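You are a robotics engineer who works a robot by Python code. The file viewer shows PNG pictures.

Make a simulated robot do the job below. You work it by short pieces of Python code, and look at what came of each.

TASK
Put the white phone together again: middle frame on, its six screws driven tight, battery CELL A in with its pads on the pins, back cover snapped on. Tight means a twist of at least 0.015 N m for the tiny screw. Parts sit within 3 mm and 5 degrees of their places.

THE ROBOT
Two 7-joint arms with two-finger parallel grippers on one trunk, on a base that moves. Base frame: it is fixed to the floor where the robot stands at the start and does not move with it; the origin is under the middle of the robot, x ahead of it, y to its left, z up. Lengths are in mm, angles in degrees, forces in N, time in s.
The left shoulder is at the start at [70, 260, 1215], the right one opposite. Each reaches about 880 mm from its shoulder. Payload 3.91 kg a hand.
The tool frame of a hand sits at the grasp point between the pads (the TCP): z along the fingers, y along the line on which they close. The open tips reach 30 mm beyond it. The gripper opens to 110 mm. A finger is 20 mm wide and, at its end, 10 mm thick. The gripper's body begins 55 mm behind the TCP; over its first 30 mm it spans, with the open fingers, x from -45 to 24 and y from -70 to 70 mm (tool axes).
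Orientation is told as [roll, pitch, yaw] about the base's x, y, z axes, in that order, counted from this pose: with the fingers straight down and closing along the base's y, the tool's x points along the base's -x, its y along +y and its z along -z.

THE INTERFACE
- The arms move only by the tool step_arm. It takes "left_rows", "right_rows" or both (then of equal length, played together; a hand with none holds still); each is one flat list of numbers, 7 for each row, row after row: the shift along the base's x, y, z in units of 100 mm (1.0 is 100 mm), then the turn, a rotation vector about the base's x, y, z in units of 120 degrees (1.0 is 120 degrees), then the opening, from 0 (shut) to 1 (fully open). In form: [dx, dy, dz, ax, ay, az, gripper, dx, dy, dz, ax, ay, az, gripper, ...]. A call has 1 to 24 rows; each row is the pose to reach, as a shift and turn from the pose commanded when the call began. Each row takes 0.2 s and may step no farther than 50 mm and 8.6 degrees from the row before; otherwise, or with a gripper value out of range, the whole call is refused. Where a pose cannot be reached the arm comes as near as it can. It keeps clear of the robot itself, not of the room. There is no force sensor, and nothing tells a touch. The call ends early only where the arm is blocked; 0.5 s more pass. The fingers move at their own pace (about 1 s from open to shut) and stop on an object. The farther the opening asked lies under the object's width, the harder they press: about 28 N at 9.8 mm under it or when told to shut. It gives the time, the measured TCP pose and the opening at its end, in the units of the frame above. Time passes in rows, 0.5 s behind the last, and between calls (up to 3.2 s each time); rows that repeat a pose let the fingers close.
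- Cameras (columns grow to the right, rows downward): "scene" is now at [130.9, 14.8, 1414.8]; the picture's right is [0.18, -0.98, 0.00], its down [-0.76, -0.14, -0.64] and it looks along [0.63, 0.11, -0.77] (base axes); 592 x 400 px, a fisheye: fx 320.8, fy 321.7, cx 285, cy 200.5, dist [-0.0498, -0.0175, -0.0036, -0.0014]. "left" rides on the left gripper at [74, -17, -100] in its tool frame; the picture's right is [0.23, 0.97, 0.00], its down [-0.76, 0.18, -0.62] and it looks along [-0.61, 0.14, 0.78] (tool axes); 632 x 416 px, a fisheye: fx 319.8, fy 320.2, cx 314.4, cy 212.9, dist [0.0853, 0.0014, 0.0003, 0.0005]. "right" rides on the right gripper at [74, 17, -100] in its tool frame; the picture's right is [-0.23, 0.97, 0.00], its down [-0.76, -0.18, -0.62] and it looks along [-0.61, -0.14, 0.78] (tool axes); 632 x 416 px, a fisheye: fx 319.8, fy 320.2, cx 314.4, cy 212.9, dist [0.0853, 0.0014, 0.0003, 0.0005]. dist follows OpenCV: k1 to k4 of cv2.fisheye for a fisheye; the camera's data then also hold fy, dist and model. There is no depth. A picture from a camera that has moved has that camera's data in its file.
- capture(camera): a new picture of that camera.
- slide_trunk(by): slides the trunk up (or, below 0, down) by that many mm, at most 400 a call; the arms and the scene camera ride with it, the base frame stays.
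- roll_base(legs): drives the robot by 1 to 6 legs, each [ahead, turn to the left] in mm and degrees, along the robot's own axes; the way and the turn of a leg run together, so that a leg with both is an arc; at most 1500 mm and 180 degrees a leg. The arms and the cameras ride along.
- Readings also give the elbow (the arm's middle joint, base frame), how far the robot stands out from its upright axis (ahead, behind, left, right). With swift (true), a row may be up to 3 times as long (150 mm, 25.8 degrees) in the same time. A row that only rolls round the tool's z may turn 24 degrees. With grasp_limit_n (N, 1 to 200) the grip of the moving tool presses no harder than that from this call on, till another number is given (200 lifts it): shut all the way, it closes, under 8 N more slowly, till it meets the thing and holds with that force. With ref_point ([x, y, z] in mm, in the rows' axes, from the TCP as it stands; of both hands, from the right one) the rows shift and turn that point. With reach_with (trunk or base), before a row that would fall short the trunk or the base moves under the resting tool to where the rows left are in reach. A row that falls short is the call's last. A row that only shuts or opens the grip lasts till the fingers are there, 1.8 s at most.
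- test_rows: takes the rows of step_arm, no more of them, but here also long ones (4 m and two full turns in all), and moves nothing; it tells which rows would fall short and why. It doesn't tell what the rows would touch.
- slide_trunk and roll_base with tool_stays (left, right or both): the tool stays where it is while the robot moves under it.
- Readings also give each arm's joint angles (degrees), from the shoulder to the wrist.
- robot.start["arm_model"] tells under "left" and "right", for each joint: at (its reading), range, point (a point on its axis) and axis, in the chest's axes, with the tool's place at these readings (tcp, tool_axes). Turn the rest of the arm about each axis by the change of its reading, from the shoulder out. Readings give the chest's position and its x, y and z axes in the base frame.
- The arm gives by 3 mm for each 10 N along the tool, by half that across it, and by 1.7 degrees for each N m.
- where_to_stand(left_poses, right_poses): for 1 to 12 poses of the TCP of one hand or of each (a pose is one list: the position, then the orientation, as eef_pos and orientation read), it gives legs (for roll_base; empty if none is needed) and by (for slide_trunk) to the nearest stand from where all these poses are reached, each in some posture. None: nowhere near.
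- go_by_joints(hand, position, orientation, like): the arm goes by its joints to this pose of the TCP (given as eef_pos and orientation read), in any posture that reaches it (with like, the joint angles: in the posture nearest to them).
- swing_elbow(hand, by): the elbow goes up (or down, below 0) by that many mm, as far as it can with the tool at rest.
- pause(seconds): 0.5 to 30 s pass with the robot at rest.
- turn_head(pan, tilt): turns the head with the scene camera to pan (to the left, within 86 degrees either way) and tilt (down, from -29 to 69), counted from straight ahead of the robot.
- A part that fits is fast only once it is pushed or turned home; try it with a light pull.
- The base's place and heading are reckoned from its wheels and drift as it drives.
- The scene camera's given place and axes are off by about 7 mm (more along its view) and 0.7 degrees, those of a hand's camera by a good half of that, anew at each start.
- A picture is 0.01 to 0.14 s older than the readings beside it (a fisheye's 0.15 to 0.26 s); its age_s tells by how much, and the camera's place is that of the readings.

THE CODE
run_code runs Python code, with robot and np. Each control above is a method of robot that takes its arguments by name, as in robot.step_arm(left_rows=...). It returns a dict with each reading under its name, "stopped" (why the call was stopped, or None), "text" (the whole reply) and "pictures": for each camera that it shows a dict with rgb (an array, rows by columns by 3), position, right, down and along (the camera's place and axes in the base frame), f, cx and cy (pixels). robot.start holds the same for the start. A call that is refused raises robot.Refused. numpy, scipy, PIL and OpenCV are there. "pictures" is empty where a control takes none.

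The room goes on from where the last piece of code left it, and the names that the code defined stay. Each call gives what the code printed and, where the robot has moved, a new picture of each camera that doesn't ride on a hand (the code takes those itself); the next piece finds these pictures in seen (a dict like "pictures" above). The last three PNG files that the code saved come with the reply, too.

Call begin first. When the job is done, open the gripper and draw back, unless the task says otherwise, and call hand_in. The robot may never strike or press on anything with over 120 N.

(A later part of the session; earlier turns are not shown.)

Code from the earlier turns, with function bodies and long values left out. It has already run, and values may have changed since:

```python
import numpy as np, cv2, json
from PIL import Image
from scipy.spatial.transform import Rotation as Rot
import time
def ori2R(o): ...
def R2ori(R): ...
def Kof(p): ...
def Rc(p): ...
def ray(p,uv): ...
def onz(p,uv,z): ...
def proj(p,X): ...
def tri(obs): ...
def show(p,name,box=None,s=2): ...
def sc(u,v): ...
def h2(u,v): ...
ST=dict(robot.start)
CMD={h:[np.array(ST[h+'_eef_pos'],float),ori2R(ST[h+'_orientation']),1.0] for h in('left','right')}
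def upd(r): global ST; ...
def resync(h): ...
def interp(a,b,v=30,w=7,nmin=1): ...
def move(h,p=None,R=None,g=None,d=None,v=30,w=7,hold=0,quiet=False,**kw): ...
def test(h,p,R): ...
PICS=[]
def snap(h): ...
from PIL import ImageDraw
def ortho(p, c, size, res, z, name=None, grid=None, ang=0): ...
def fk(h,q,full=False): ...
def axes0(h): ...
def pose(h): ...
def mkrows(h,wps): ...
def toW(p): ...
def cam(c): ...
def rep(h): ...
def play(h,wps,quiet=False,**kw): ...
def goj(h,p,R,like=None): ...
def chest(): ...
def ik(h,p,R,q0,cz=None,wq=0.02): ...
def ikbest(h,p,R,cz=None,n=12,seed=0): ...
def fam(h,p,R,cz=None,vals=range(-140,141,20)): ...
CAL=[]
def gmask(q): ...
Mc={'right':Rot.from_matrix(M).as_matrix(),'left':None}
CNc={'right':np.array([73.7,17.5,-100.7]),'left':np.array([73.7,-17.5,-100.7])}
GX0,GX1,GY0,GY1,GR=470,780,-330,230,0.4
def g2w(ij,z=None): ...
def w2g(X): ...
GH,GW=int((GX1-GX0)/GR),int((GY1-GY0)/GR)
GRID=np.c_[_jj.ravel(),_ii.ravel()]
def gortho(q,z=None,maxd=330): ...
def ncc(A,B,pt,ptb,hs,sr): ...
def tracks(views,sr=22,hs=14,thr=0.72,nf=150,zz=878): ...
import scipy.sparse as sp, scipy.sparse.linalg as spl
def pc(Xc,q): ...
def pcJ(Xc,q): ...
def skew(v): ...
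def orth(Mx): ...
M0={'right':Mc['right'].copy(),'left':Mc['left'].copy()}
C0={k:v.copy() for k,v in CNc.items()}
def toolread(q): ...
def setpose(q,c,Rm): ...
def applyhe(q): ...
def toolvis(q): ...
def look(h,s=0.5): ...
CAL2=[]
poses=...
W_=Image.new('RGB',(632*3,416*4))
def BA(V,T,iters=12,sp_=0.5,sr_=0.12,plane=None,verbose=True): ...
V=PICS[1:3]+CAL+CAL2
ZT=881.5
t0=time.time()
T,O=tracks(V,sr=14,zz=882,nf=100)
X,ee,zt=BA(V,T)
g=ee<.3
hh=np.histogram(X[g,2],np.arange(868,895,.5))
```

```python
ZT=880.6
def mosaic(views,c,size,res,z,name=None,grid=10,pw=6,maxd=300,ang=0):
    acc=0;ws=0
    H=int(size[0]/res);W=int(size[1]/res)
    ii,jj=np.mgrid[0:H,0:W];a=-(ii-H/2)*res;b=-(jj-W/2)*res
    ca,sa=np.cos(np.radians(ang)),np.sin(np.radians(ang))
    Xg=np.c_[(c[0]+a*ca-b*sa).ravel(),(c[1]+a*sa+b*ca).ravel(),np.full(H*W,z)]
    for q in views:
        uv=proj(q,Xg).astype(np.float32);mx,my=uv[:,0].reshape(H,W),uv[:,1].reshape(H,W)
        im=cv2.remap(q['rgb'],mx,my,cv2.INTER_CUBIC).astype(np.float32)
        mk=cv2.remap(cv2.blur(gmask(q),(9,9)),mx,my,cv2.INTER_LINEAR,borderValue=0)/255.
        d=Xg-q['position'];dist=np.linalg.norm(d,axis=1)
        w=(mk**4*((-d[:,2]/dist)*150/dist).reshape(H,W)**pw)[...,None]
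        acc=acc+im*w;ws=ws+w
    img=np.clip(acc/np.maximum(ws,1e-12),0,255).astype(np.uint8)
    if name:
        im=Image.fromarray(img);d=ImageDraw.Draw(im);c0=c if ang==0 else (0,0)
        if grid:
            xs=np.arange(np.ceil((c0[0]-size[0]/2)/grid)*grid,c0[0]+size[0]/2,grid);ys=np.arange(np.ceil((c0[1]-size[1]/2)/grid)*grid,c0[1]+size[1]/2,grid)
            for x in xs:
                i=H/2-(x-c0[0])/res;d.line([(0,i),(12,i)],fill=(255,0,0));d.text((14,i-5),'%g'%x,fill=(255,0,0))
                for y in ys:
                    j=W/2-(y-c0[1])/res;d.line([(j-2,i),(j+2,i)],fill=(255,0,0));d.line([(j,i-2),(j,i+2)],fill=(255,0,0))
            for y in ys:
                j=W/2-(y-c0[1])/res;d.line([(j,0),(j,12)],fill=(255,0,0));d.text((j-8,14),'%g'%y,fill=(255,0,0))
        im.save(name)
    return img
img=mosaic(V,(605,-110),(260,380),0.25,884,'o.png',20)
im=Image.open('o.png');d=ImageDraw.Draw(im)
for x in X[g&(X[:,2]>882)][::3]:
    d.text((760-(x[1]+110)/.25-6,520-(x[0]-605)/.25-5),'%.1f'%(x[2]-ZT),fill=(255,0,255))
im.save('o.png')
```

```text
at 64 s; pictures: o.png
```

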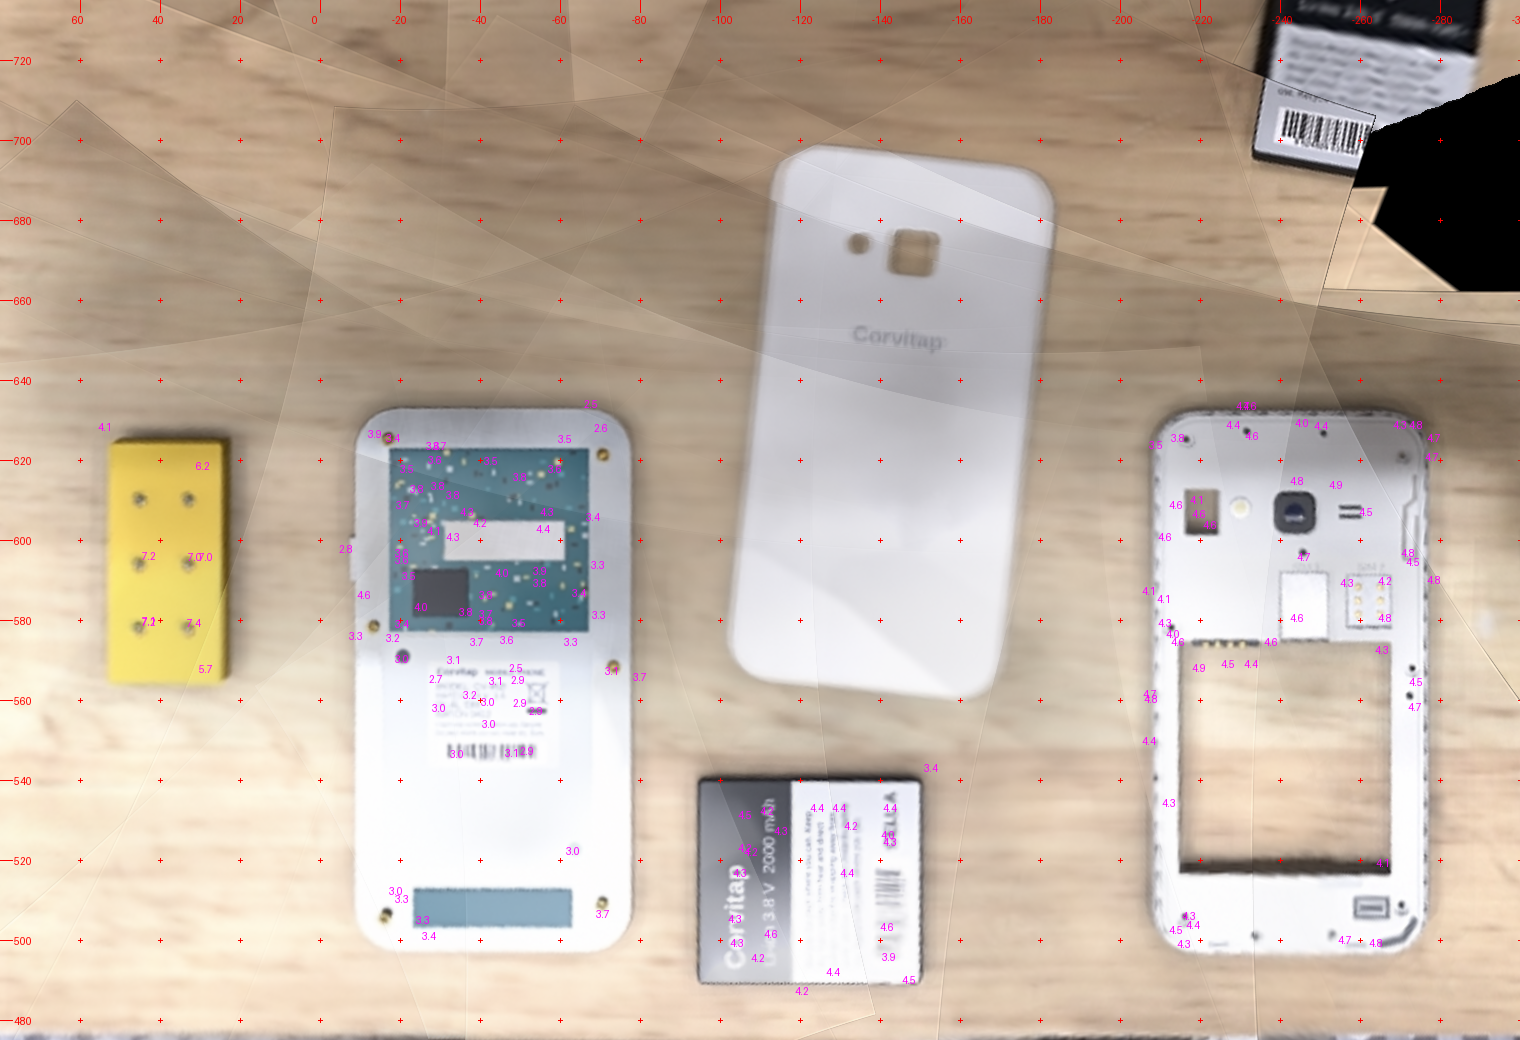

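```python
OBJ=[[(564,53),(626,53),(626,22),(564,22)],[(497,-7),(634,-7),(634,-79),(497,-79)],[(488,-94),(542,-94),(542,-151),(488,-151)],
[(566,-100),(702,-113),(695,-185),(558,-171)],[(496,-207),(633,-207),(633,-278),(496,-278)],[(692,-230),(760,-230),(760,-300),(685,-300)],[(470,230),(482,230),(482,-330),(470,-330)],[(735,230),(780,230),(780,-120),(735,-120)]]
def objmask(polys,dil):
    m=np.full((GH,GW),255,np.uint8)
    for P in polys: cv2.fillPoly(m,[w2g(np.c_[np.array(P),np.zeros(len(P))]).astype(np.int32)],0)
    k=int(dil/GR)*2+1;return cv2.erode(m,np.ones((k,k),np.uint8))
om=objmask(OBJ,11);ij=np.clip(w2g(X).astype(int),0,[GW-1,GH-1])
pl=(om[ij[:,1],ij[:,0]]>0)&(np.abs(X[:,2]-ZT)<1.2)&(ee<.4);print(pl.sum())
X,ee,zt=BA(V,T,plane=pl,iters=10);ZT=zt
def buildmap(V):
    acc=0;ws=0
    for q in V:
        hp,mk=gortho(q);mk=cv2.erode(mk,np.ones((21,21),np.uint8))
        d=g2w(GRID)-q['position'];dist=np.linalg.norm(d,axis=1)
        w=cv2.GaussianBlur((mk>0).astype(np.float32),(0,0),3)**4*((-d[:,2]/dist)*150/dist).reshape(GH,GW)**4
        acc=acc+w*hp;ws=ws+w
    return (acc/np.maximum(ws,1e-9)).astype(np.float32),ws
MAP,MW=buildmap(V)
MM=((MW>0.01)*255).astype(np.uint8)&objmask(OBJ,5)
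Image.fromarray((np.clip(128+MAP*2000,0,255)*(MM>0)).astype(np.uint8)).save('o.png')
def solvepose(q,Xs,uv,prior=True,sig=0.25):
    c=q['position'].copy();Rm=orth(Rc(q));tp,tR=toolread(q);h=q['cam'];c0=tp+tR@CNc[h];Rp=tR@Mc[h]
    for it in range(12):
        Xc=(Xs-c)@Rm;u,J=pcJ(Xc,q);r=u-uv;e=np.linalg.norm(r,axis=1);s=max(.2,3*.6**it);w=1/(1+(e/s)**2)/sig
        A=(np.concatenate([-J@Rm.T,J@skew(Xc)],2)*w[:,None,None]).reshape(-1,6);b=(r*w[:,None]).ravel()
        pw=np.r_[[1/1.]*3,[1/np.radians(.2)]*3]
        A=np.r_[A,np.diag(pw)];b=np.r_[b,pw*np.r_[c-c0,Rot.from_matrix(Rp.T@Rm).as_rotvec()]]
        d=-np.linalg.lstsq(A,b,rcond=None)[0];c+=d[:3];Rm=Rm@Rot.from_rotvec(d[3:]).as_matrix()
    return c,Rm,e,np.linalg.inv(A.T@A)
def localize(q,verbose=True,extra=None,hs=16,step=18):
    for rnd,sr in enumerate((14,4)):
        hp,mk=gortho(q)
        if extra is not None: mk=mk&extra
        E=cv2.erode(mk&MM,np.ones((2*hs+3,2*hs+3),np.uint8),borderValue=0)
        Xs=[];uv=[]
        for y in range(0,GH,step):
            for x in range(0,GW,step):
                if E[y,x]:
                    m=ncc(MAP,hp,(x,y),(x,y),hs,sr)
                    if m and m[1]>.6: Xs.append((x,y));uv.append(m[0])
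        if len(Xs)<8: print('localize failed',len(Xs));q['loc']=False;return None
        Xs=g2w(Xs);uv=proj(q,g2w(uv));c,Rm,e,cov=solvepose(q,Xs,uv);setpose(q,c,Rm)
    p,R=toolvis(q);q['loc']=True
    if verbose:
        tp,tR=toolread(q)
        print('loc',q['cam'],'n',len(e),'inl',int((e<.4).sum()),'med %.2f'%np.median(e),'tcp',np.round(p,2),'ori',np.round(R2ori(R),2),'vs read',np.round(p-tp,2))
    return p,R
t0=time.time()
for i in range(3):
    q=look('right');localize(q)
print(time.time()-t0)
```

```text
334
median err 0.15267762233741136 inl 0.8718316594930655 zt 880.4301879079261
[[-0.08  0.79  1.15 -0.24  0.75 -0.81]
 [ 0.17 -0.57  2.54 -0.09  0.01  0.07]
 [-0.79  0.5  -1.01 -0.18 -0.02  0.02]
 [ 0.27 -1.93 -0.29 -0.1  -0.07 -0.13]
 [ 3.44 -0.32 -0.19 -0.16 -1.73  1.98]
 [ 0.2   0.05 -0.01 -0.08 -0.1   0.18]
 [ 0.2   1.59 -0.28 -0.08  0.31 -0.23]
 [-0.46 -1.03 -0.31  0.12 -0.05 -0.02]
 [ 0.82  0.77 -0.1   0.09  0.72 -1.18]
 [-0.98  2.32  0.74  0.2  -0.19  0.12]
 [-0.07  1.56  0.39  0.23  0.01  0.09]
 [-0.27  0.96 -1.08 -0.16  0.06  0.03]
 [-0.45  0.06 -0.64  0.02  0.04  0.01]
 [ 0.42 -0.24 -0.38  0.02  0.06  0.04]
 [-0.14  0.15  0.14  0.    0.01  0.06]
 [-0.28  0.13  0.49 -0.08  0.07  0.09]
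 [-0.2  -0.7  -0.38 -0.02 -0.02 -0.03]
 [-0.02  0.63  0.42 -0.15  0.01 -0.07]
 [-0.04 -0.23 -0.18 -0.04 -0.08 -0.06]
 [-0.05  0.79 -0.1   0.02 -0.13 -0.04]
 [ 0.02 -0.45 -0.53 -0.08 -0.    0.04]
 [ 0.42 -0.21  0.6   0.08 -0.08 -0.06]
 [ 0.22  0.2   0.07  0.03  0.05  0.01]
 [ 0.1  -0.15  0.5   0.2   0.07 -0.01]]
right [ 72.228  18.132 -94.652] [-0.176  0.003 -0.155]
left [  73.7  -17.5 -100.7] [0. 0. 0.]
loc right n 99 inl 87 med 0.12 tcp [ 589.22 -235.8   940.6 ] ori [  0.06   0.47 179.78] vs read [ 0.23 -0.59  0.19]
loc right n 97 inl 89 med 0.12 tcp [ 589.23 -235.82  940.59] ori [  0.06   0.46 179.78] vs read [ 0.23 -0.65  0.27]
loc right n 97 inl 86 med 0.12 tcp [ 589.2  -235.86  940.59] ori [  0.06   0.46 179.78] vs read [ 0.18 -0.73  0.27]
9.461889028549194
at 66 s; pictures: scene, o.png
```

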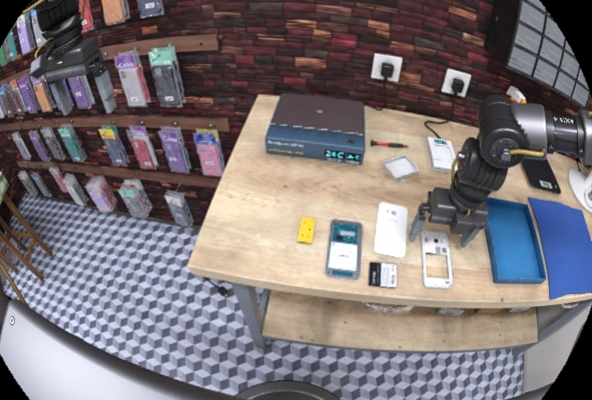

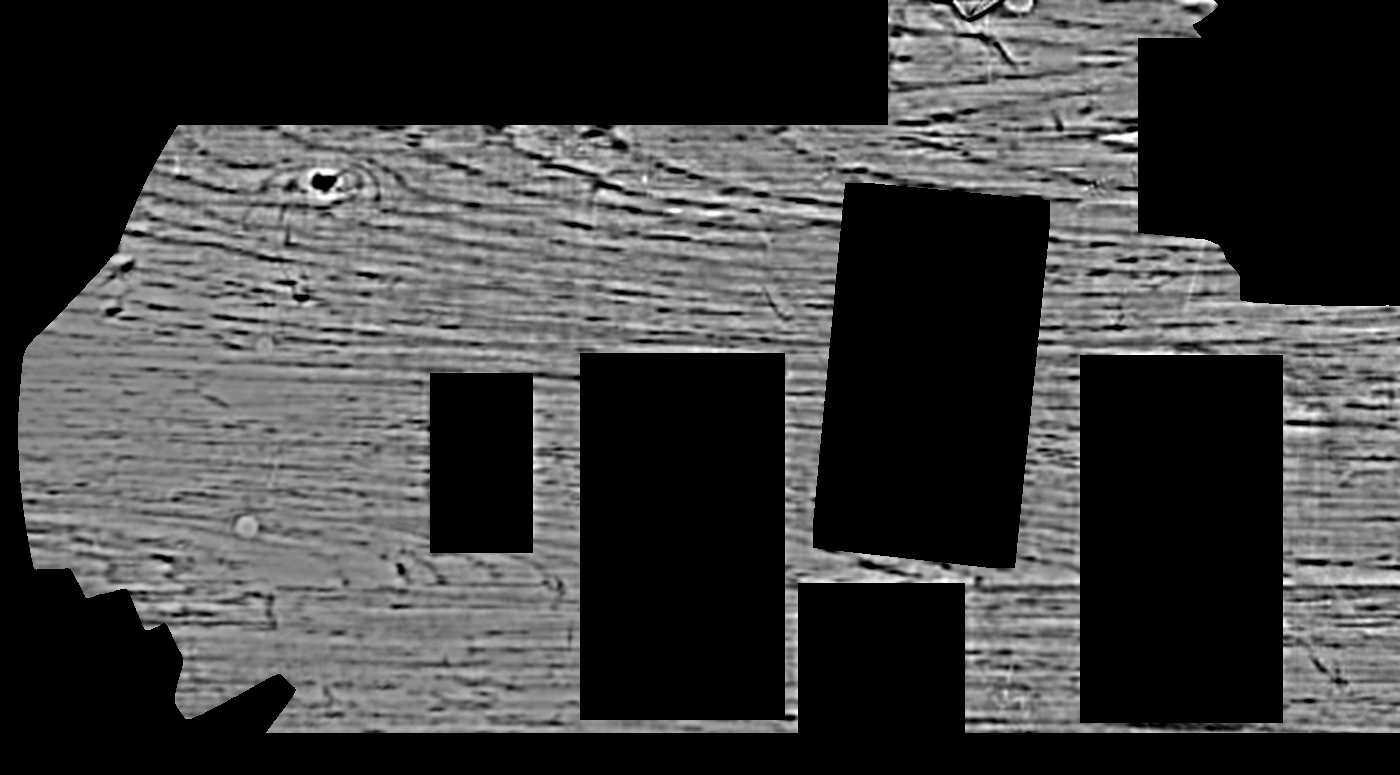

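```python
def servo(h,p,R,n=4,tol=0.15,rtol=0.1,verbose=True,pt=None):
    # bring the seen pose of the tool to p,R
    R=ori2R(R) if np.ndim(R)==1 else R;p=np.array(p,float)
    for i in range(n+1):
        q=look(h);o=localize(q,verbose=False)
        if o is None: return q
        e=p-o[0];er=Rot.from_matrix(R@o[1].T).as_rotvec(degrees=True)
        if pt is not None: e=p+R@pt-(o[0]+o[1]@pt)
        if verbose: print(' servo',i,np.round(e,2),np.round(er,2))
        if (np.abs(e).max()<tol and np.abs(er).max()<rtol) or i==n: break
        move(h,CMD[h][0]+p-o[0],Rot.from_rotvec(er,degrees=True).as_matrix()@CMD[h][1],quiet=True)
    return q
q=servo('right',[589,-243,935],[0,0,-180])
for d in([.3,0,0],[.3,0,0],[-.3,0,0],[-.3,0,0],[0,.3,0],[0,-.3,0],[0,0,-.3],[0,0,.3]):
    move('right',d=d,quiet=True);print(d,end=' ');localize(look('right'))
```

```text
servo 0 [-0.2  -7.14 -5.59] [0.06 0.46 0.22]
 servo 1 [ 0.19 -0.16  0.64] [ 0.14 -0.05  0.2 ]
 servo 2 [-0.26 -0.02 -0.01] [ 0.16 -0.04 -0.3 ]
 servo 3 [0.61 0.33 0.19] [-0.33 -0.14  0.22]
 servo 4 [-0.57  0.12  0.55] [ 0.17 -0.06  0.19]
[0.3, 0, 0] loc right n 58 inl 53 med 0.12 tcp [ 589.58 -243.08  934.45] ori [  0.16  -0.07 179.8 ] vs read [ 0.17 -1.18  0.97]
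[0.3, 0, 0] loc right n 51 inl 49 med 0.10 tcp [ 588.74 -243.25  934.34] ori [   0.14   -0.07 -179.71] vs read [-0.01 -0.46  0.43]
[-0.3, 0, 0] loc right n 50 inl 47 med 0.12 tcp [ 588.74 -243.23  934.31] ori [   0.13   -0.07 -179.72] vs read [ 0.07 -0.53  0.43]
[-0.3, 0, 0] loc right n 53 inl 51 med 0.11 tcp [ 588.72 -243.22  934.31] ori [   0.14   -0.06 -179.71] vs read [ 0.05 -0.52  0.44]
[0, 0.3, 0] loc right n 54 inl 54 med 0.10 tcp [ 588.73 -242.11  934.17] ori [   0.15   -0.07 -179.72] vs read [-0.23  0.27  0.68]
[0, -0.3, 0] loc right n 51 inl 50 med 0.12 tcp [ 589.05 -243.06  933.99] ori [   0.14   -0.07 -179.72] vs read [-0.73 -1.14  0.89]
[0, 0, -0.3] loc right n 51 inl 49 med 0.11 tcp [ 589.04 -243.06  933.98] ori [   0.13   -0.07 -179.71] vs read [-0.73 -1.14  0.88]
[0, 0, 0.3] loc right n 56 inl 50 med 0.09 tcp [ 589.52 -242.89  934.8 ] ori [   0.17   -0.07 -179.69] vs read [-0.43 -0.29  0.6 ]
at 78 s; pictures: scene
```

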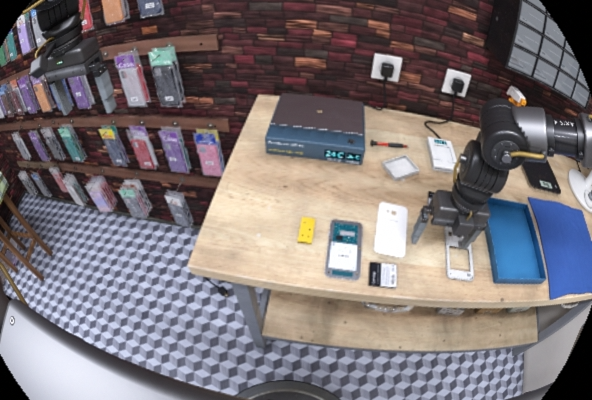

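```python
base=CMD['right'][0].copy();Rb=CMD['right'][1].copy()
def approach(h,p,R=None,up=8,n=2,**kw):
    R=CMD[h][1] if R is None else R;p=np.array(p,float);g=CMD[h][2]
    a=(p+[0,0,up],R,g)
    return play(h,interp(CMD[h],a)+[a]+interp(a,(p,R,g),nmin=n),quiet=True,**kw)
for d in([0,0,0],[0,0,0],[0,0,0],[.3,0,0],[.6,0,0],[.6,.3,0],[.6,.6,0],[0,0,0],[0,0,-.3]):
    approach('right',base+d);print(d,end=' ');localize(look('right'));
```

```text
[0, 0, 0] loc right n 56 inl 51 med 0.10 tcp [ 589.38 -242.69  934.48] ori [   0.16   -0.08 -179.7 ] vs read [-0.55 -0.31  0.47]
[0, 0, 0] loc right n 56 inl 49 med 0.09 tcp [ 589.82 -242.47  934.75] ori [   0.14   -0.11 -179.7 ] vs read [-0.5   0.03  0.6 ]
[0, 0, 0] loc right n 53 inl 49 med 0.11 tcp [ 588.77 -242.78  934.87] ori [   0.15   -0.09 -179.71] vs read [-0.68 -0.3   0.97]
[0.3, 0, 0] loc right n 53 inl 50 med 0.12 tcp [ 589.29 -242.59  933.91] ori [   0.15   -0.07 -179.71] vs read [ 0.02 -0.58  0.06]
[0.6, 0, 0] loc right n 57 inl 51 med 0.11 tcp [ 589.75 -242.19  934.49] ori [   0.17   -0.06 -179.7 ] vs read [ 0.33 -0.24  0.79]
[0.6, 0.3, 0] loc right n 58 inl 53 med 0.10 tcp [ 589.56 -242.8   934.77] ori [   0.15   -0.09 -179.7 ] vs read [-0.74 -0.13  0.58]
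[0.6, 0.6, 0] loc right n 59 inl 55 med 0.11 tcp [ 589.73 -241.76  934.69] ori [   0.16   -0.08 -179.7 ] vs read [-1.02  0.01 -0.08]
[0, 0, 0] loc right n 54 inl 49 med 0.09 tcp [ 589.17 -243.66  934.62] ori [   0.14   -0.09 -179.71] vs read [-0.38 -0.29  0.78]
[0, 0, -0.3] loc right n 54 inl 44 med 0.16 tcp [ 589.51 -242.84  932.91] ori [   0.15   -0.12 -179.7 ] vs read [-0.83 -0.27  0.07]
at 93 s; pictures: scene
```

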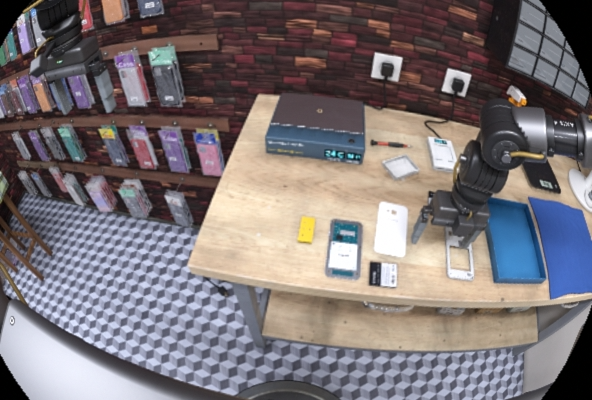

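```python
import datetime;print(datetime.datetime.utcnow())
prev=localize(look('right'),False)[0]
for d in [[.25,0,0]]*8+[[0,0,-.25]]*6+[[0,0,0]]*3:
    r=move('right',d=d,quiet=True);o=localize(look('right'),False);print(d,np.round(o[0]-prev,2),np.round(R2ori(o[1]),2),ST['right_joint angles'],ST['chest position']);prev=o[0]
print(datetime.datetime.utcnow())
```

```text
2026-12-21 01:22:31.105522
[0.25, 0, 0] [ 0.01 -0.02 -0.04] [   0.13   -0.08 -179.71] [109.3, 29.8, -125.8, 111.2, -60.4, 6.8, -12.6] [88.9, 40.6, 1215.1]
[0.25, 0, 0] [0.39 0.11 0.73] [   0.17   -0.05 -179.71] [109.4, 29.8, -125.7, 111.1, -60.4, 6.9, -12.6] [88.9, 40.6, 1215.1]
[0.25, 0, 0] [ 0.13  0.14 -0.24] [   0.16   -0.08 -179.69] [109.3, 29.7, -125.7, 111.1, -60.4, 6.9, -12.6] [88.9, 40.6, 1215.1]
[0.25, 0, 0] [-0.02 -0.03 -0.01] [   0.15   -0.08 -179.7 ] [109.3, 29.7, -125.7, 111.1, -60.4, 6.9, -12.6] [88.9, 40.6, 1215.1]
[0.25, 0, 0] [-0.01 -0.03 -0.01] [   0.13   -0.09 -179.72] [109.3, 29.7, -125.7, 111.1, -60.4, 6.9, -12.6] [88.9, 40.6, 1215.1]
[0.25, 0, 0] [0.01 0.03 0.02] [   0.15   -0.08 -179.7 ] [109.3, 29.7, -125.7, 111.1, -60.4, 6.9, -12.6] [88.9, 40.6, 1215.1]
[0.25, 0, 0] [ 0. -0.  0.] [   0.15   -0.08 -179.7 ] [109.3, 29.7, -125.7, 111.1, -60.4, 6.9, -12.6] [88.9, 40.6, 1215.1]
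[0.25, 0, 0] [-0.01 -0.02 -0.03] [   0.14   -0.09 -179.71] [109.3, 29.7, -125.7, 111.1, -60.4, 6.9, -12.6] [88.9, 40.6, 1215.1]
[0, 0, -0.25] [ 1.11  0.26 -0.14] [   0.15   -0.07 -179.7 ] [109.3, 29.6, -125.7, 110.8, -60.4, 7.0, -12.7] [88.9, 40.6, 1215.1]
[0, 0, -0.25] [ 0.06 -0.02  0.01] [   0.14   -0.09 -179.7 ] [109.3, 29.6, -125.7, 110.8, -60.4, 7.0, -12.7] [88.9, 40.6, 1215.1]
[0, 0, -0.25] [-0.02  0.    0.02] [   0.14   -0.08 -179.7 ] [109.3, 29.6, -125.7, 110.8, -60.4, 7.0, -12.7] [88.9, 40.6, 1215.1]
[0, 0, -0.25] [0.03 0.01 0.03] [   0.16   -0.08 -179.69] [109.3, 29.6, -125.7, 110.8, -60.4, 7.0, -12.7] [88.9, 40.6, 1215.1]
[0, 0, -0.25] [ 0.15  0.08 -1.22] [   0.15   -0.07 -179.7 ] [109.1, 29.6, -125.7, 110.7, -60.3, 6.9, -12.8] [88.9, 40.6, 1215.1]
[0, 0, -0.25] [-0.03  0.    0.07] [   0.17   -0.06 -179.7 ] [109.1, 29.6, -125.7, 110.7, -60.3, 6.9, -12.8] [88.9, 40.6, 1215.1]
[0, 0, 0] [ 0.01  0.01 -0.03] [   0.15   -0.08 -179.7 ] [109.1, 29.6, -125.7, 110.7, -60.3, 6.9, -12.8] [88.9, 40.6, 1215.1]
[0, 0, 0] [ 0.03  0.01 -0.  ] [   0.16   -0.09 -179.69] [109.1, 29.6, -125.7, 110.7, -60.3, 6.9, -12.8] [88.9, 40.6, 1215.1]
[0, 0, 0] [-0.02 -0.04 -0.03] [   0.13   -0.09 -179.7 ] [109.1, 29.6, -125.7, 110.7, -60.3, 6.9, -12.8] [88.9, 40.6, 1215.1]
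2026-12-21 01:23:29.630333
at 108 s; pictures: scene
```

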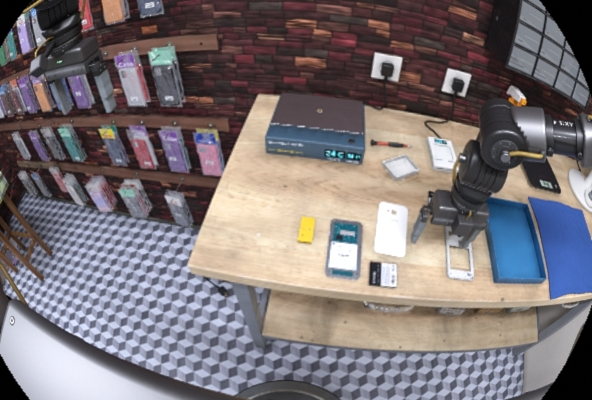

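```python
def trunk(by):
    r=upd(robot.slide_trunk(by=float(by)))
    for h in CMD: CMD[h][0]=CMD[h][0]+[0,0,by]
    if r['stopped']: print(r['text'])
    return r
prev=localize(look('right'),False)[0]
for by in (3,3,-1,-1,-.5,-.5,-3,5):
    try: trunk(by)
    except robot.Refused as e: print(by,e);continue
    o=localize(look('right'),False);print(by,np.round(o[0]-prev,2),np.round(R2ori(o[1]),2),ST['right_joint angles'],ST['chest position']);prev=o[0]
for a in (-10,-10,-10,10,10,10):
    move('right',R=Rot.from_euler('z',a,degrees=True).as_matrix()@CMD['right'][1],quiet=True)
    o=localize(look('right'),False);print(a,np.round(o[0]-prev,2),np.round(R2ori(o[1]),2),ST['right_joint angles'],ST['chest position']);prev=o[0]
```

```text
3 [ 0.23 -0.07  2.75] [   0.14   -0.08 -179.7 ] [109.6, 29.3, -126.7, 110.7, -59.5, 7.0, -12.6] [89.8, 40.9, 1218.6]
3 [-0.79  0.05  3.08] [   0.16   -0.08 -179.7 ] [110.0, 29.4, -126.5, 111.0, -59.7, 7.3, -12.5] [89.9, 40.9, 1218.6]
-1 [ 0.33  0.04 -1.38] [   0.15   -0.08 -179.71] [109.8, 29.3, -126.6, 110.9, -59.6, 7.2, -12.5] [89.9, 40.9, 1218.6]
-1 [ 0.16  0.1  -1.09] [   0.15   -0.1  -179.7 ] [109.6, 29.3, -126.6, 110.8, -59.6, 7.1, -12.6] [89.9, 40.9, 1218.6]
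-0.5 [0.01 0.03 0.01] [   0.15   -0.11 -179.7 ] [109.6, 29.3, -126.6, 110.8, -59.6, 7.1, -12.6] [89.9, 40.9, 1218.6]
-0.5 [-0.01 -0.03  0.04] [   0.15   -0.08 -179.7 ] [109.6, 29.3, -126.6, 110.8, -59.6, 7.1, -12.6] [89.9, 40.9, 1218.6]
-3 [ 0.22  0.02 -3.37] [   0.12   -0.08 -179.7 ] [109.7, 29.3, -126.7, 110.8, -59.5, 7.1, -12.6] [89.2, 40.4, 1215.3]
5 [-0.6  -0.2   4.81] [   0.13   -0.08 -179.7 ] [109.6, 29.3, -126.7, 110.9, -59.5, 7.0, -12.6] [89.4, 41.7, 1220.2]
-10 [-0.48  0.25 -0.52] [  0.12  -0.12 169.96] [108.9, 29.8, -125.4, 110.8, -60.6, 6.7, -2.4] [89.4, 41.6, 1220.2]
-10 [0.68 0.16 0.03] [  0.13  -0.1  160.07] [108.2, 30.1, -124.2, 110.6, -61.6, 6.6, 7.1] [89.4, 41.6, 1220.2]
-10 [0.16 0.06 0.65] [  0.15  -0.13 150.21] [107.7, 30.5, -123.0, 110.4, -62.7, 6.5, 16.7] [89.4, 41.6, 1220.2]
10 [-0.41 -0.11  0.38] [  0.16  -0.1  160.24] [108.3, 29.9, -124.8, 110.5, -61.1, 6.5, 7.0] [90.6, 41.5, 1223.7]
10 [ 0.74 -0.79 -0.37] [  0.2   -0.15 170.09] [108.5, 29.8, -125.3, 110.4, -60.7, 6.6, -2.9] [90.6, 41.4, 1223.7]
10 [-0.94 -0.37 -0.35] [  0.19  -0.19 179.95] [108.8, 29.7, -125.9, 110.6, -60.2, 6.6, -12.5] [90.6, 41.4, 1223.7]
at 126 s; pictures: scene
```

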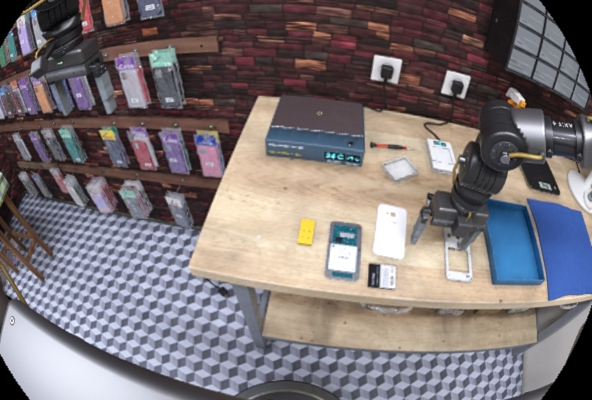

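```python
LV=[q for q in PICS if q.get('loc')]
a=mosaic(V,(565,-43),(150,84),0.14,ZT+3.4,'a.png',10,pw=4)
b=mosaic(V+LV[::6],(565,-243),(150,84),0.14,ZT+4.5,'b.png',10,pw=4)
W_=Image.new('RGB',(1200,1071));W_.paste(Image.open('a.png'),(0,0));W_.paste(Image.open('b.png'),(600,0));W_.save('o.png')
import os;os.remove('a.png');os.remove('b.png')
show(LV[-1],'c.png',(220,20,440,310),4)
```

```text
at 126 s; pictures: o.png, c.png
```

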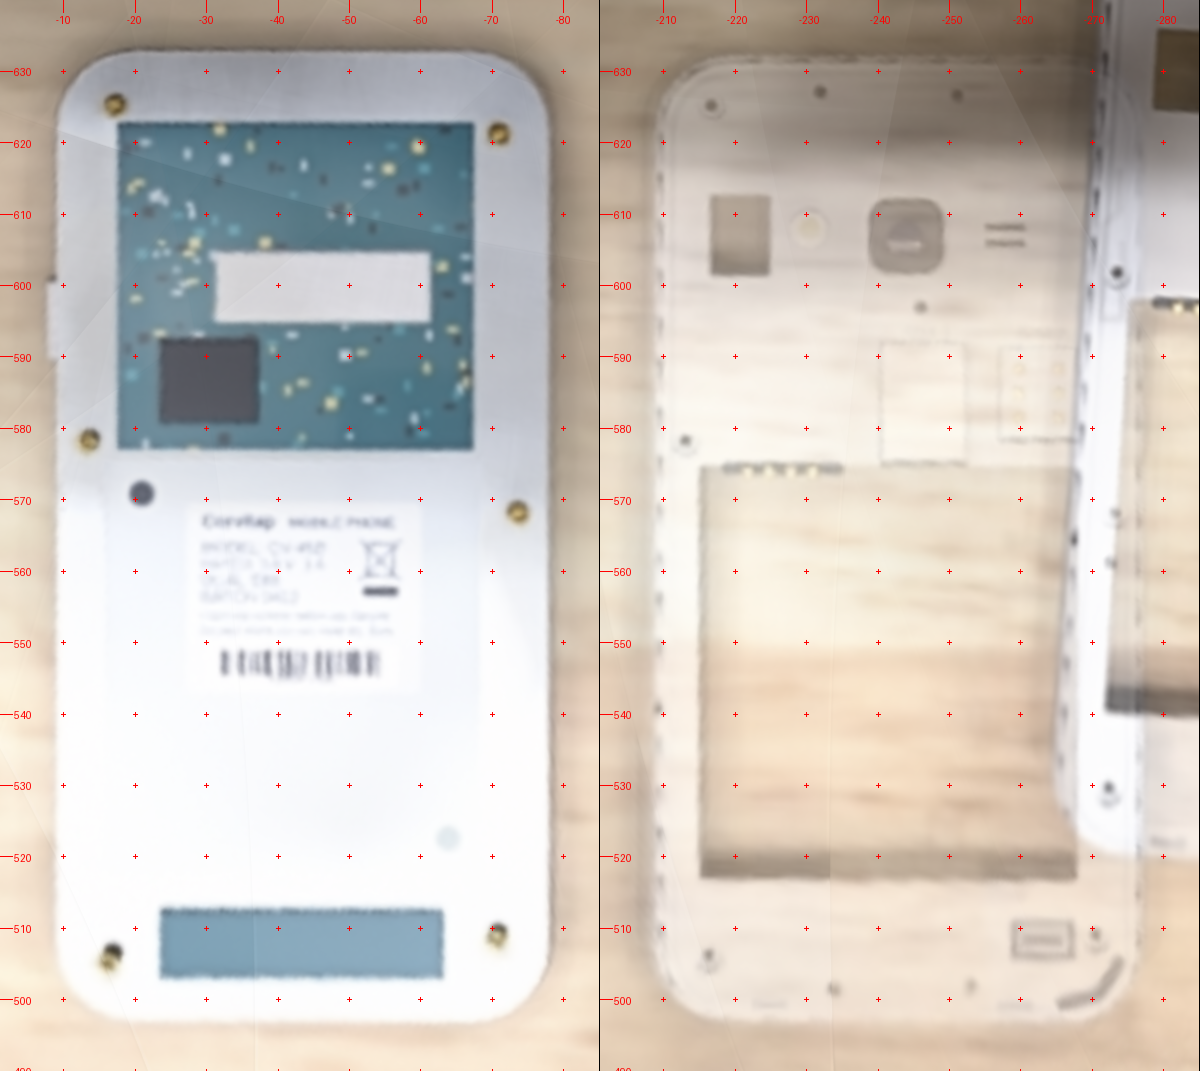

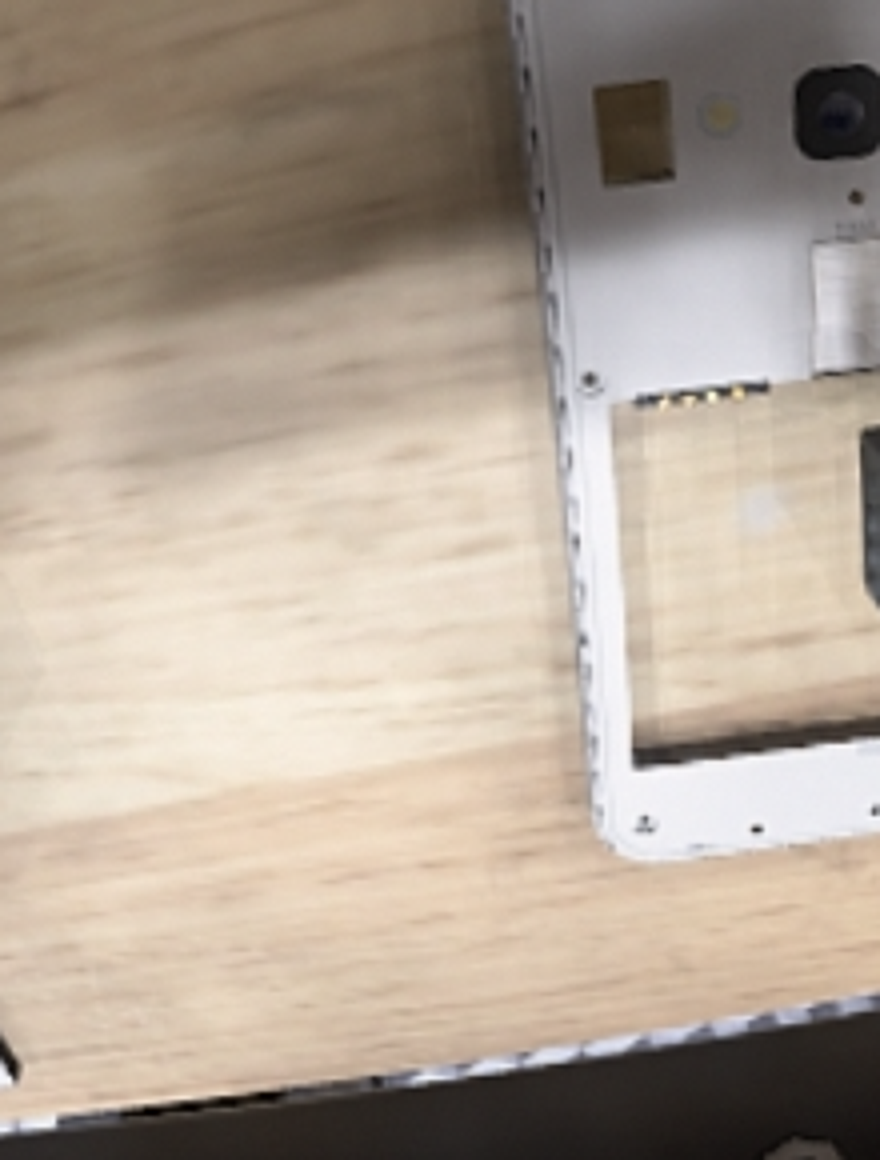

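```python
print([(q['id'],np.round(toolvis(q)[0],1).tolist()) for q in LV[:12]])
W_=Image.new('RGB',(632*3,416*3))
for i,q in enumerate(LV[1:9]+[LV[-1]]): W_.paste(Image.fromarray(q['rgb']),(632*(i%3),416*(i//3)))
W_.save('m.png')
s=cam('scene');show(s,'s.png',(280,120,560,320),4)
```

```text
[(28, [589.2, -235.8, 940.6]), (29, [589.2, -235.8, 940.6]), (30, [589.2, -235.9, 940.6]), (31, [589.2, -235.9, 940.6]), (32, [588.8, -242.8, 934.4]), (33, [589.3, -243.0, 935.0]), (34, [588.4, -243.3, 934.8]), (35, [589.6, -243.1, 934.4]), (36, [589.6, -243.1, 934.5]), (37, [588.7, -243.3, 934.3]), (38, [588.7, -243.2, 934.3]), (39, [588.7, -243.2, 934.3])]
at 126 s; pictures: m.png, s.png
```

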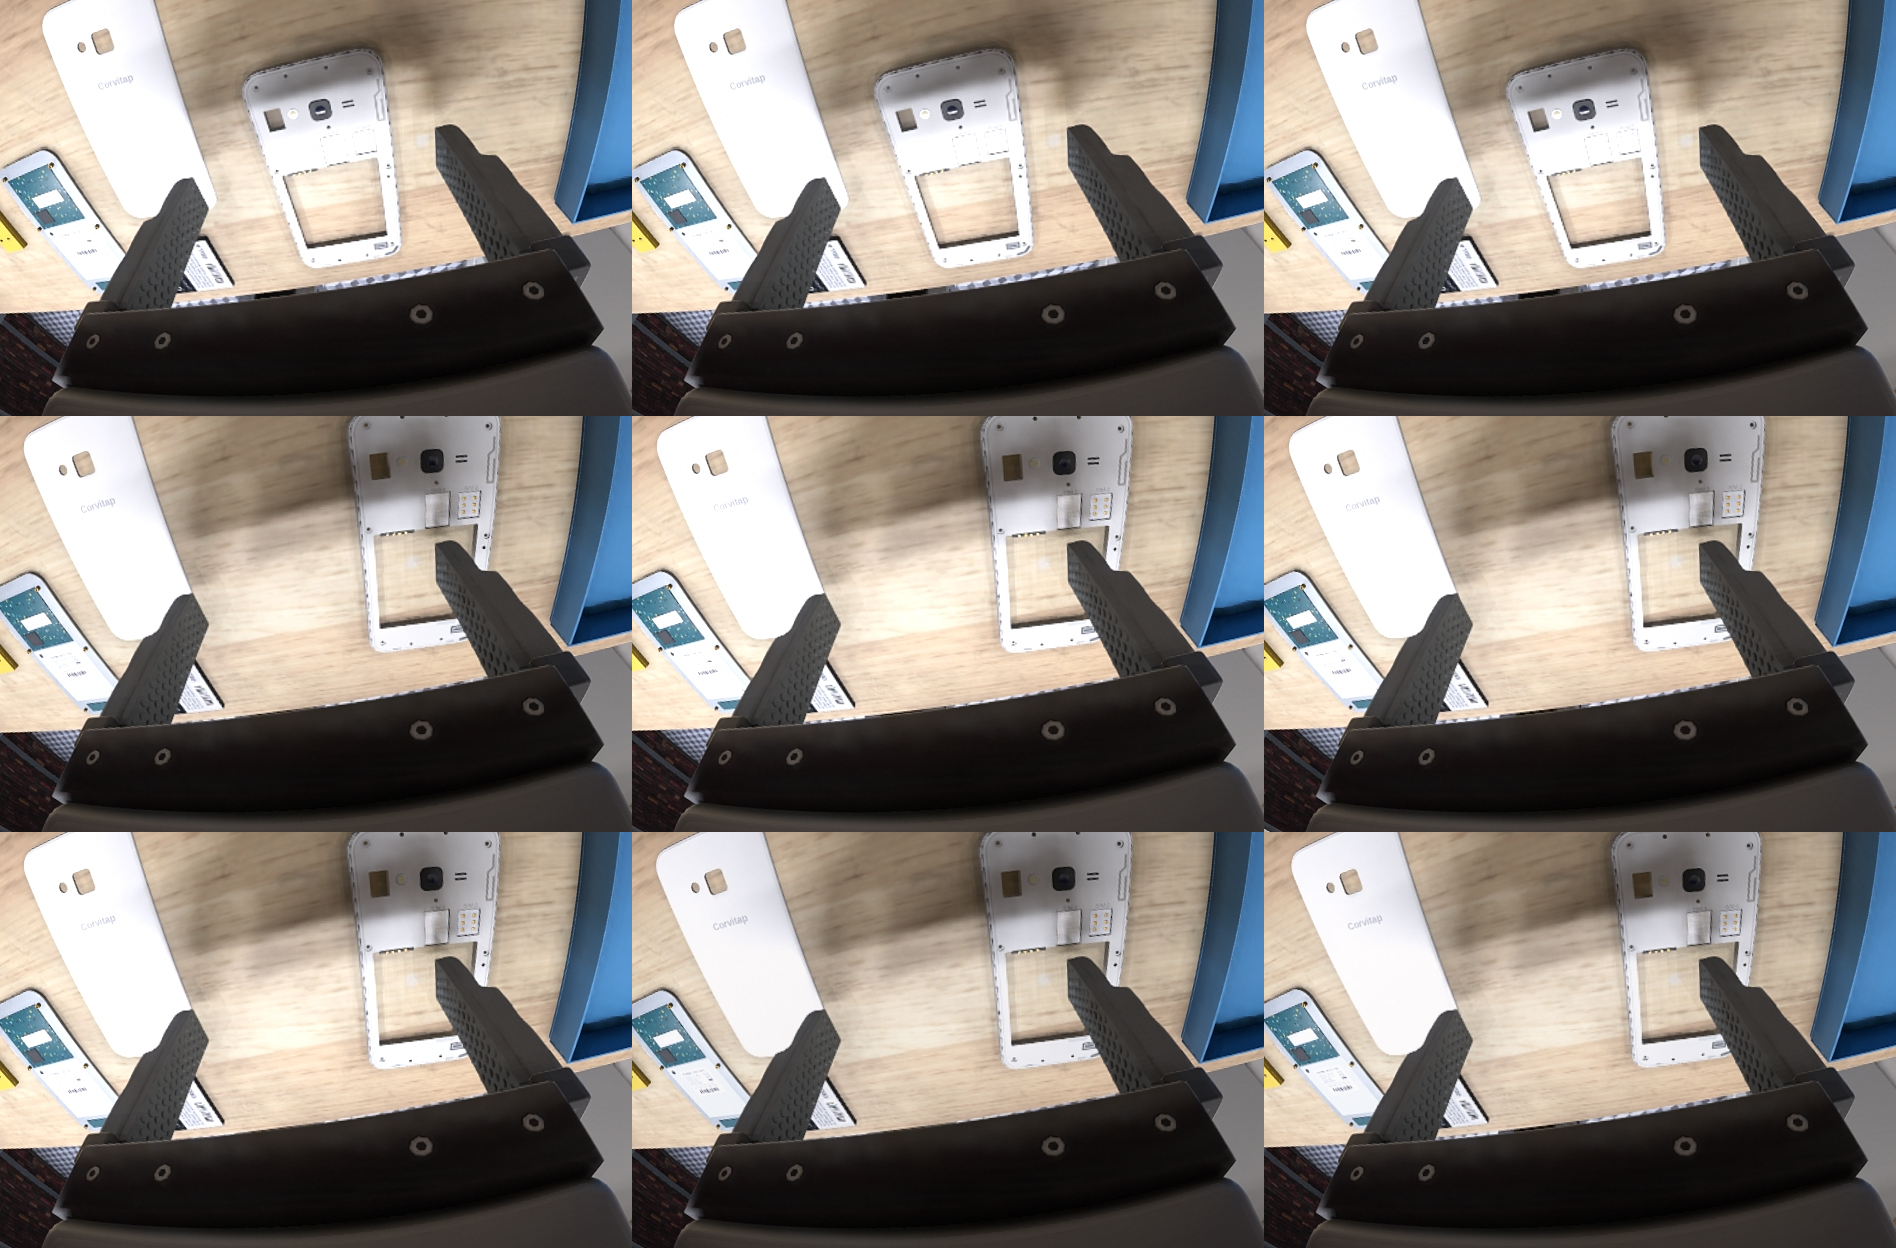

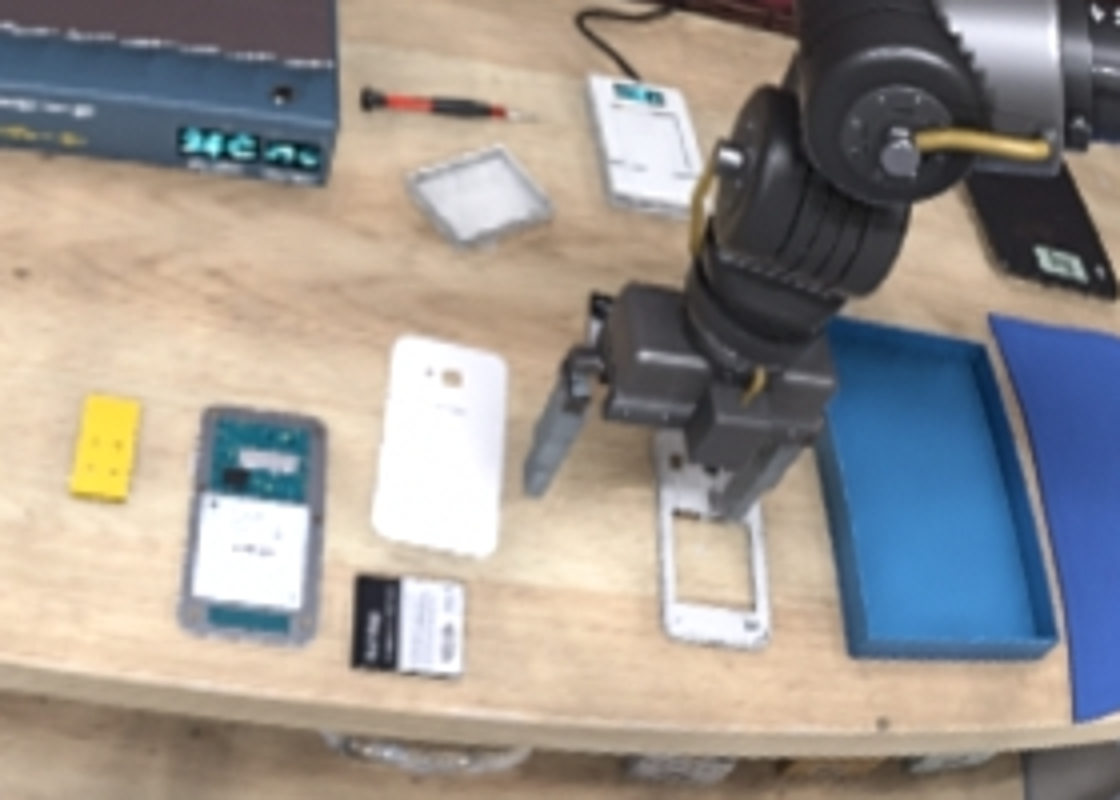

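```python
OBJ[4]=[(518,-262),(660,-268),(656,-340),(514,-335)]
def remap_(views):
    global MAP,MW,MM
    MAP,MW=buildmap(views);MM=((MW>0.01)*255).astype(np.uint8)&objmask(OBJ,5)
GY0=-400;GH,GW=int((GX1-GX0)/GR),int((GY1-GY0)/GR)
_jj,_ii=np.meshgrid(np.arange(GW),np.arange(GH));GRID=np.c_[_jj.ravel(),_ii.ravel()]
OBJ[6]=[(470,230),(482,230),(482,-400),(470,-400)]
OBJ.append([(500,-375),(780,-375),(780,-400),(500,-400)])
# incremental map: each view carries the object outlines of its own time
ACC=np.zeros((GH,GW));WS=np.zeros((GH,GW))
def addview(q,polys,update=True):
    global ACC,WS,MAP,MM
    hp,mk=gortho(q);mk=cv2.erode(mk,np.ones((21,21),np.uint8))&objmask(polys,3)
    d=g2w(GRID)-q['position'];dist=np.linalg.norm(d,axis=1)
    w=cv2.GaussianBlur((mk>0).astype(np.float32),(0,0),3)**6*(mk>0)*((-d[:,2]/dist)*150/dist).reshape(GH,GW)**4
    ACC=ACC+w*hp;WS=WS+w
    if update: refresh()
def refresh():
    global MAP,MM
    MAP=(ACC/np.maximum(WS,1e-9)).astype(np.float32);MM=((WS>0.01)*255).astype(np.uint8)&objmask(OBJ,5)
OLD=list(OBJ);OLD[4]=[(496,-207),(633,-207),(633,-278),(496,-278)]
for q in V: addview(q,OLD,False)
for q in LV[4::8]: addview(q,OBJ,False)
refresh()
FV=[]
for p_,o_ in [([610,-270,945],[0,0,-180]),([610,-302,935],[0,0,-180]),([570,-302,935],[0,0,-180])]:
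    move('right',p_,o_,quiet=True);q=look('right');localize(q);FV.append(q);addview(q,OBJ)
mosaic(FV,(588,-302),(160,110),0.14,ZT+4.5,'o.png',10,pw=4);show(FV[1],'b.png')
```

```text
loc right n 146 inl 140 med 0.12 tcp [ 608.37 -271.36  944.5 ] ori [  0.09   0.29 179.89] vs read [-0.53  0.31  1.93]
loc right n 74 inl 66 med 0.15 tcp [ 609.13 -303.87  934.85] ori [  0.12   0.31 179.94] vs read [-0.13 -0.09  0.36]
loc right n 92 inl 82 med 0.11 tcp [ 567.47 -304.39  934.09] ori [  0.11   0.28 179.9 ] vs read [-0.01 -0.46  0.34]
at 130 s; pictures: scene, o.png, b.png
```

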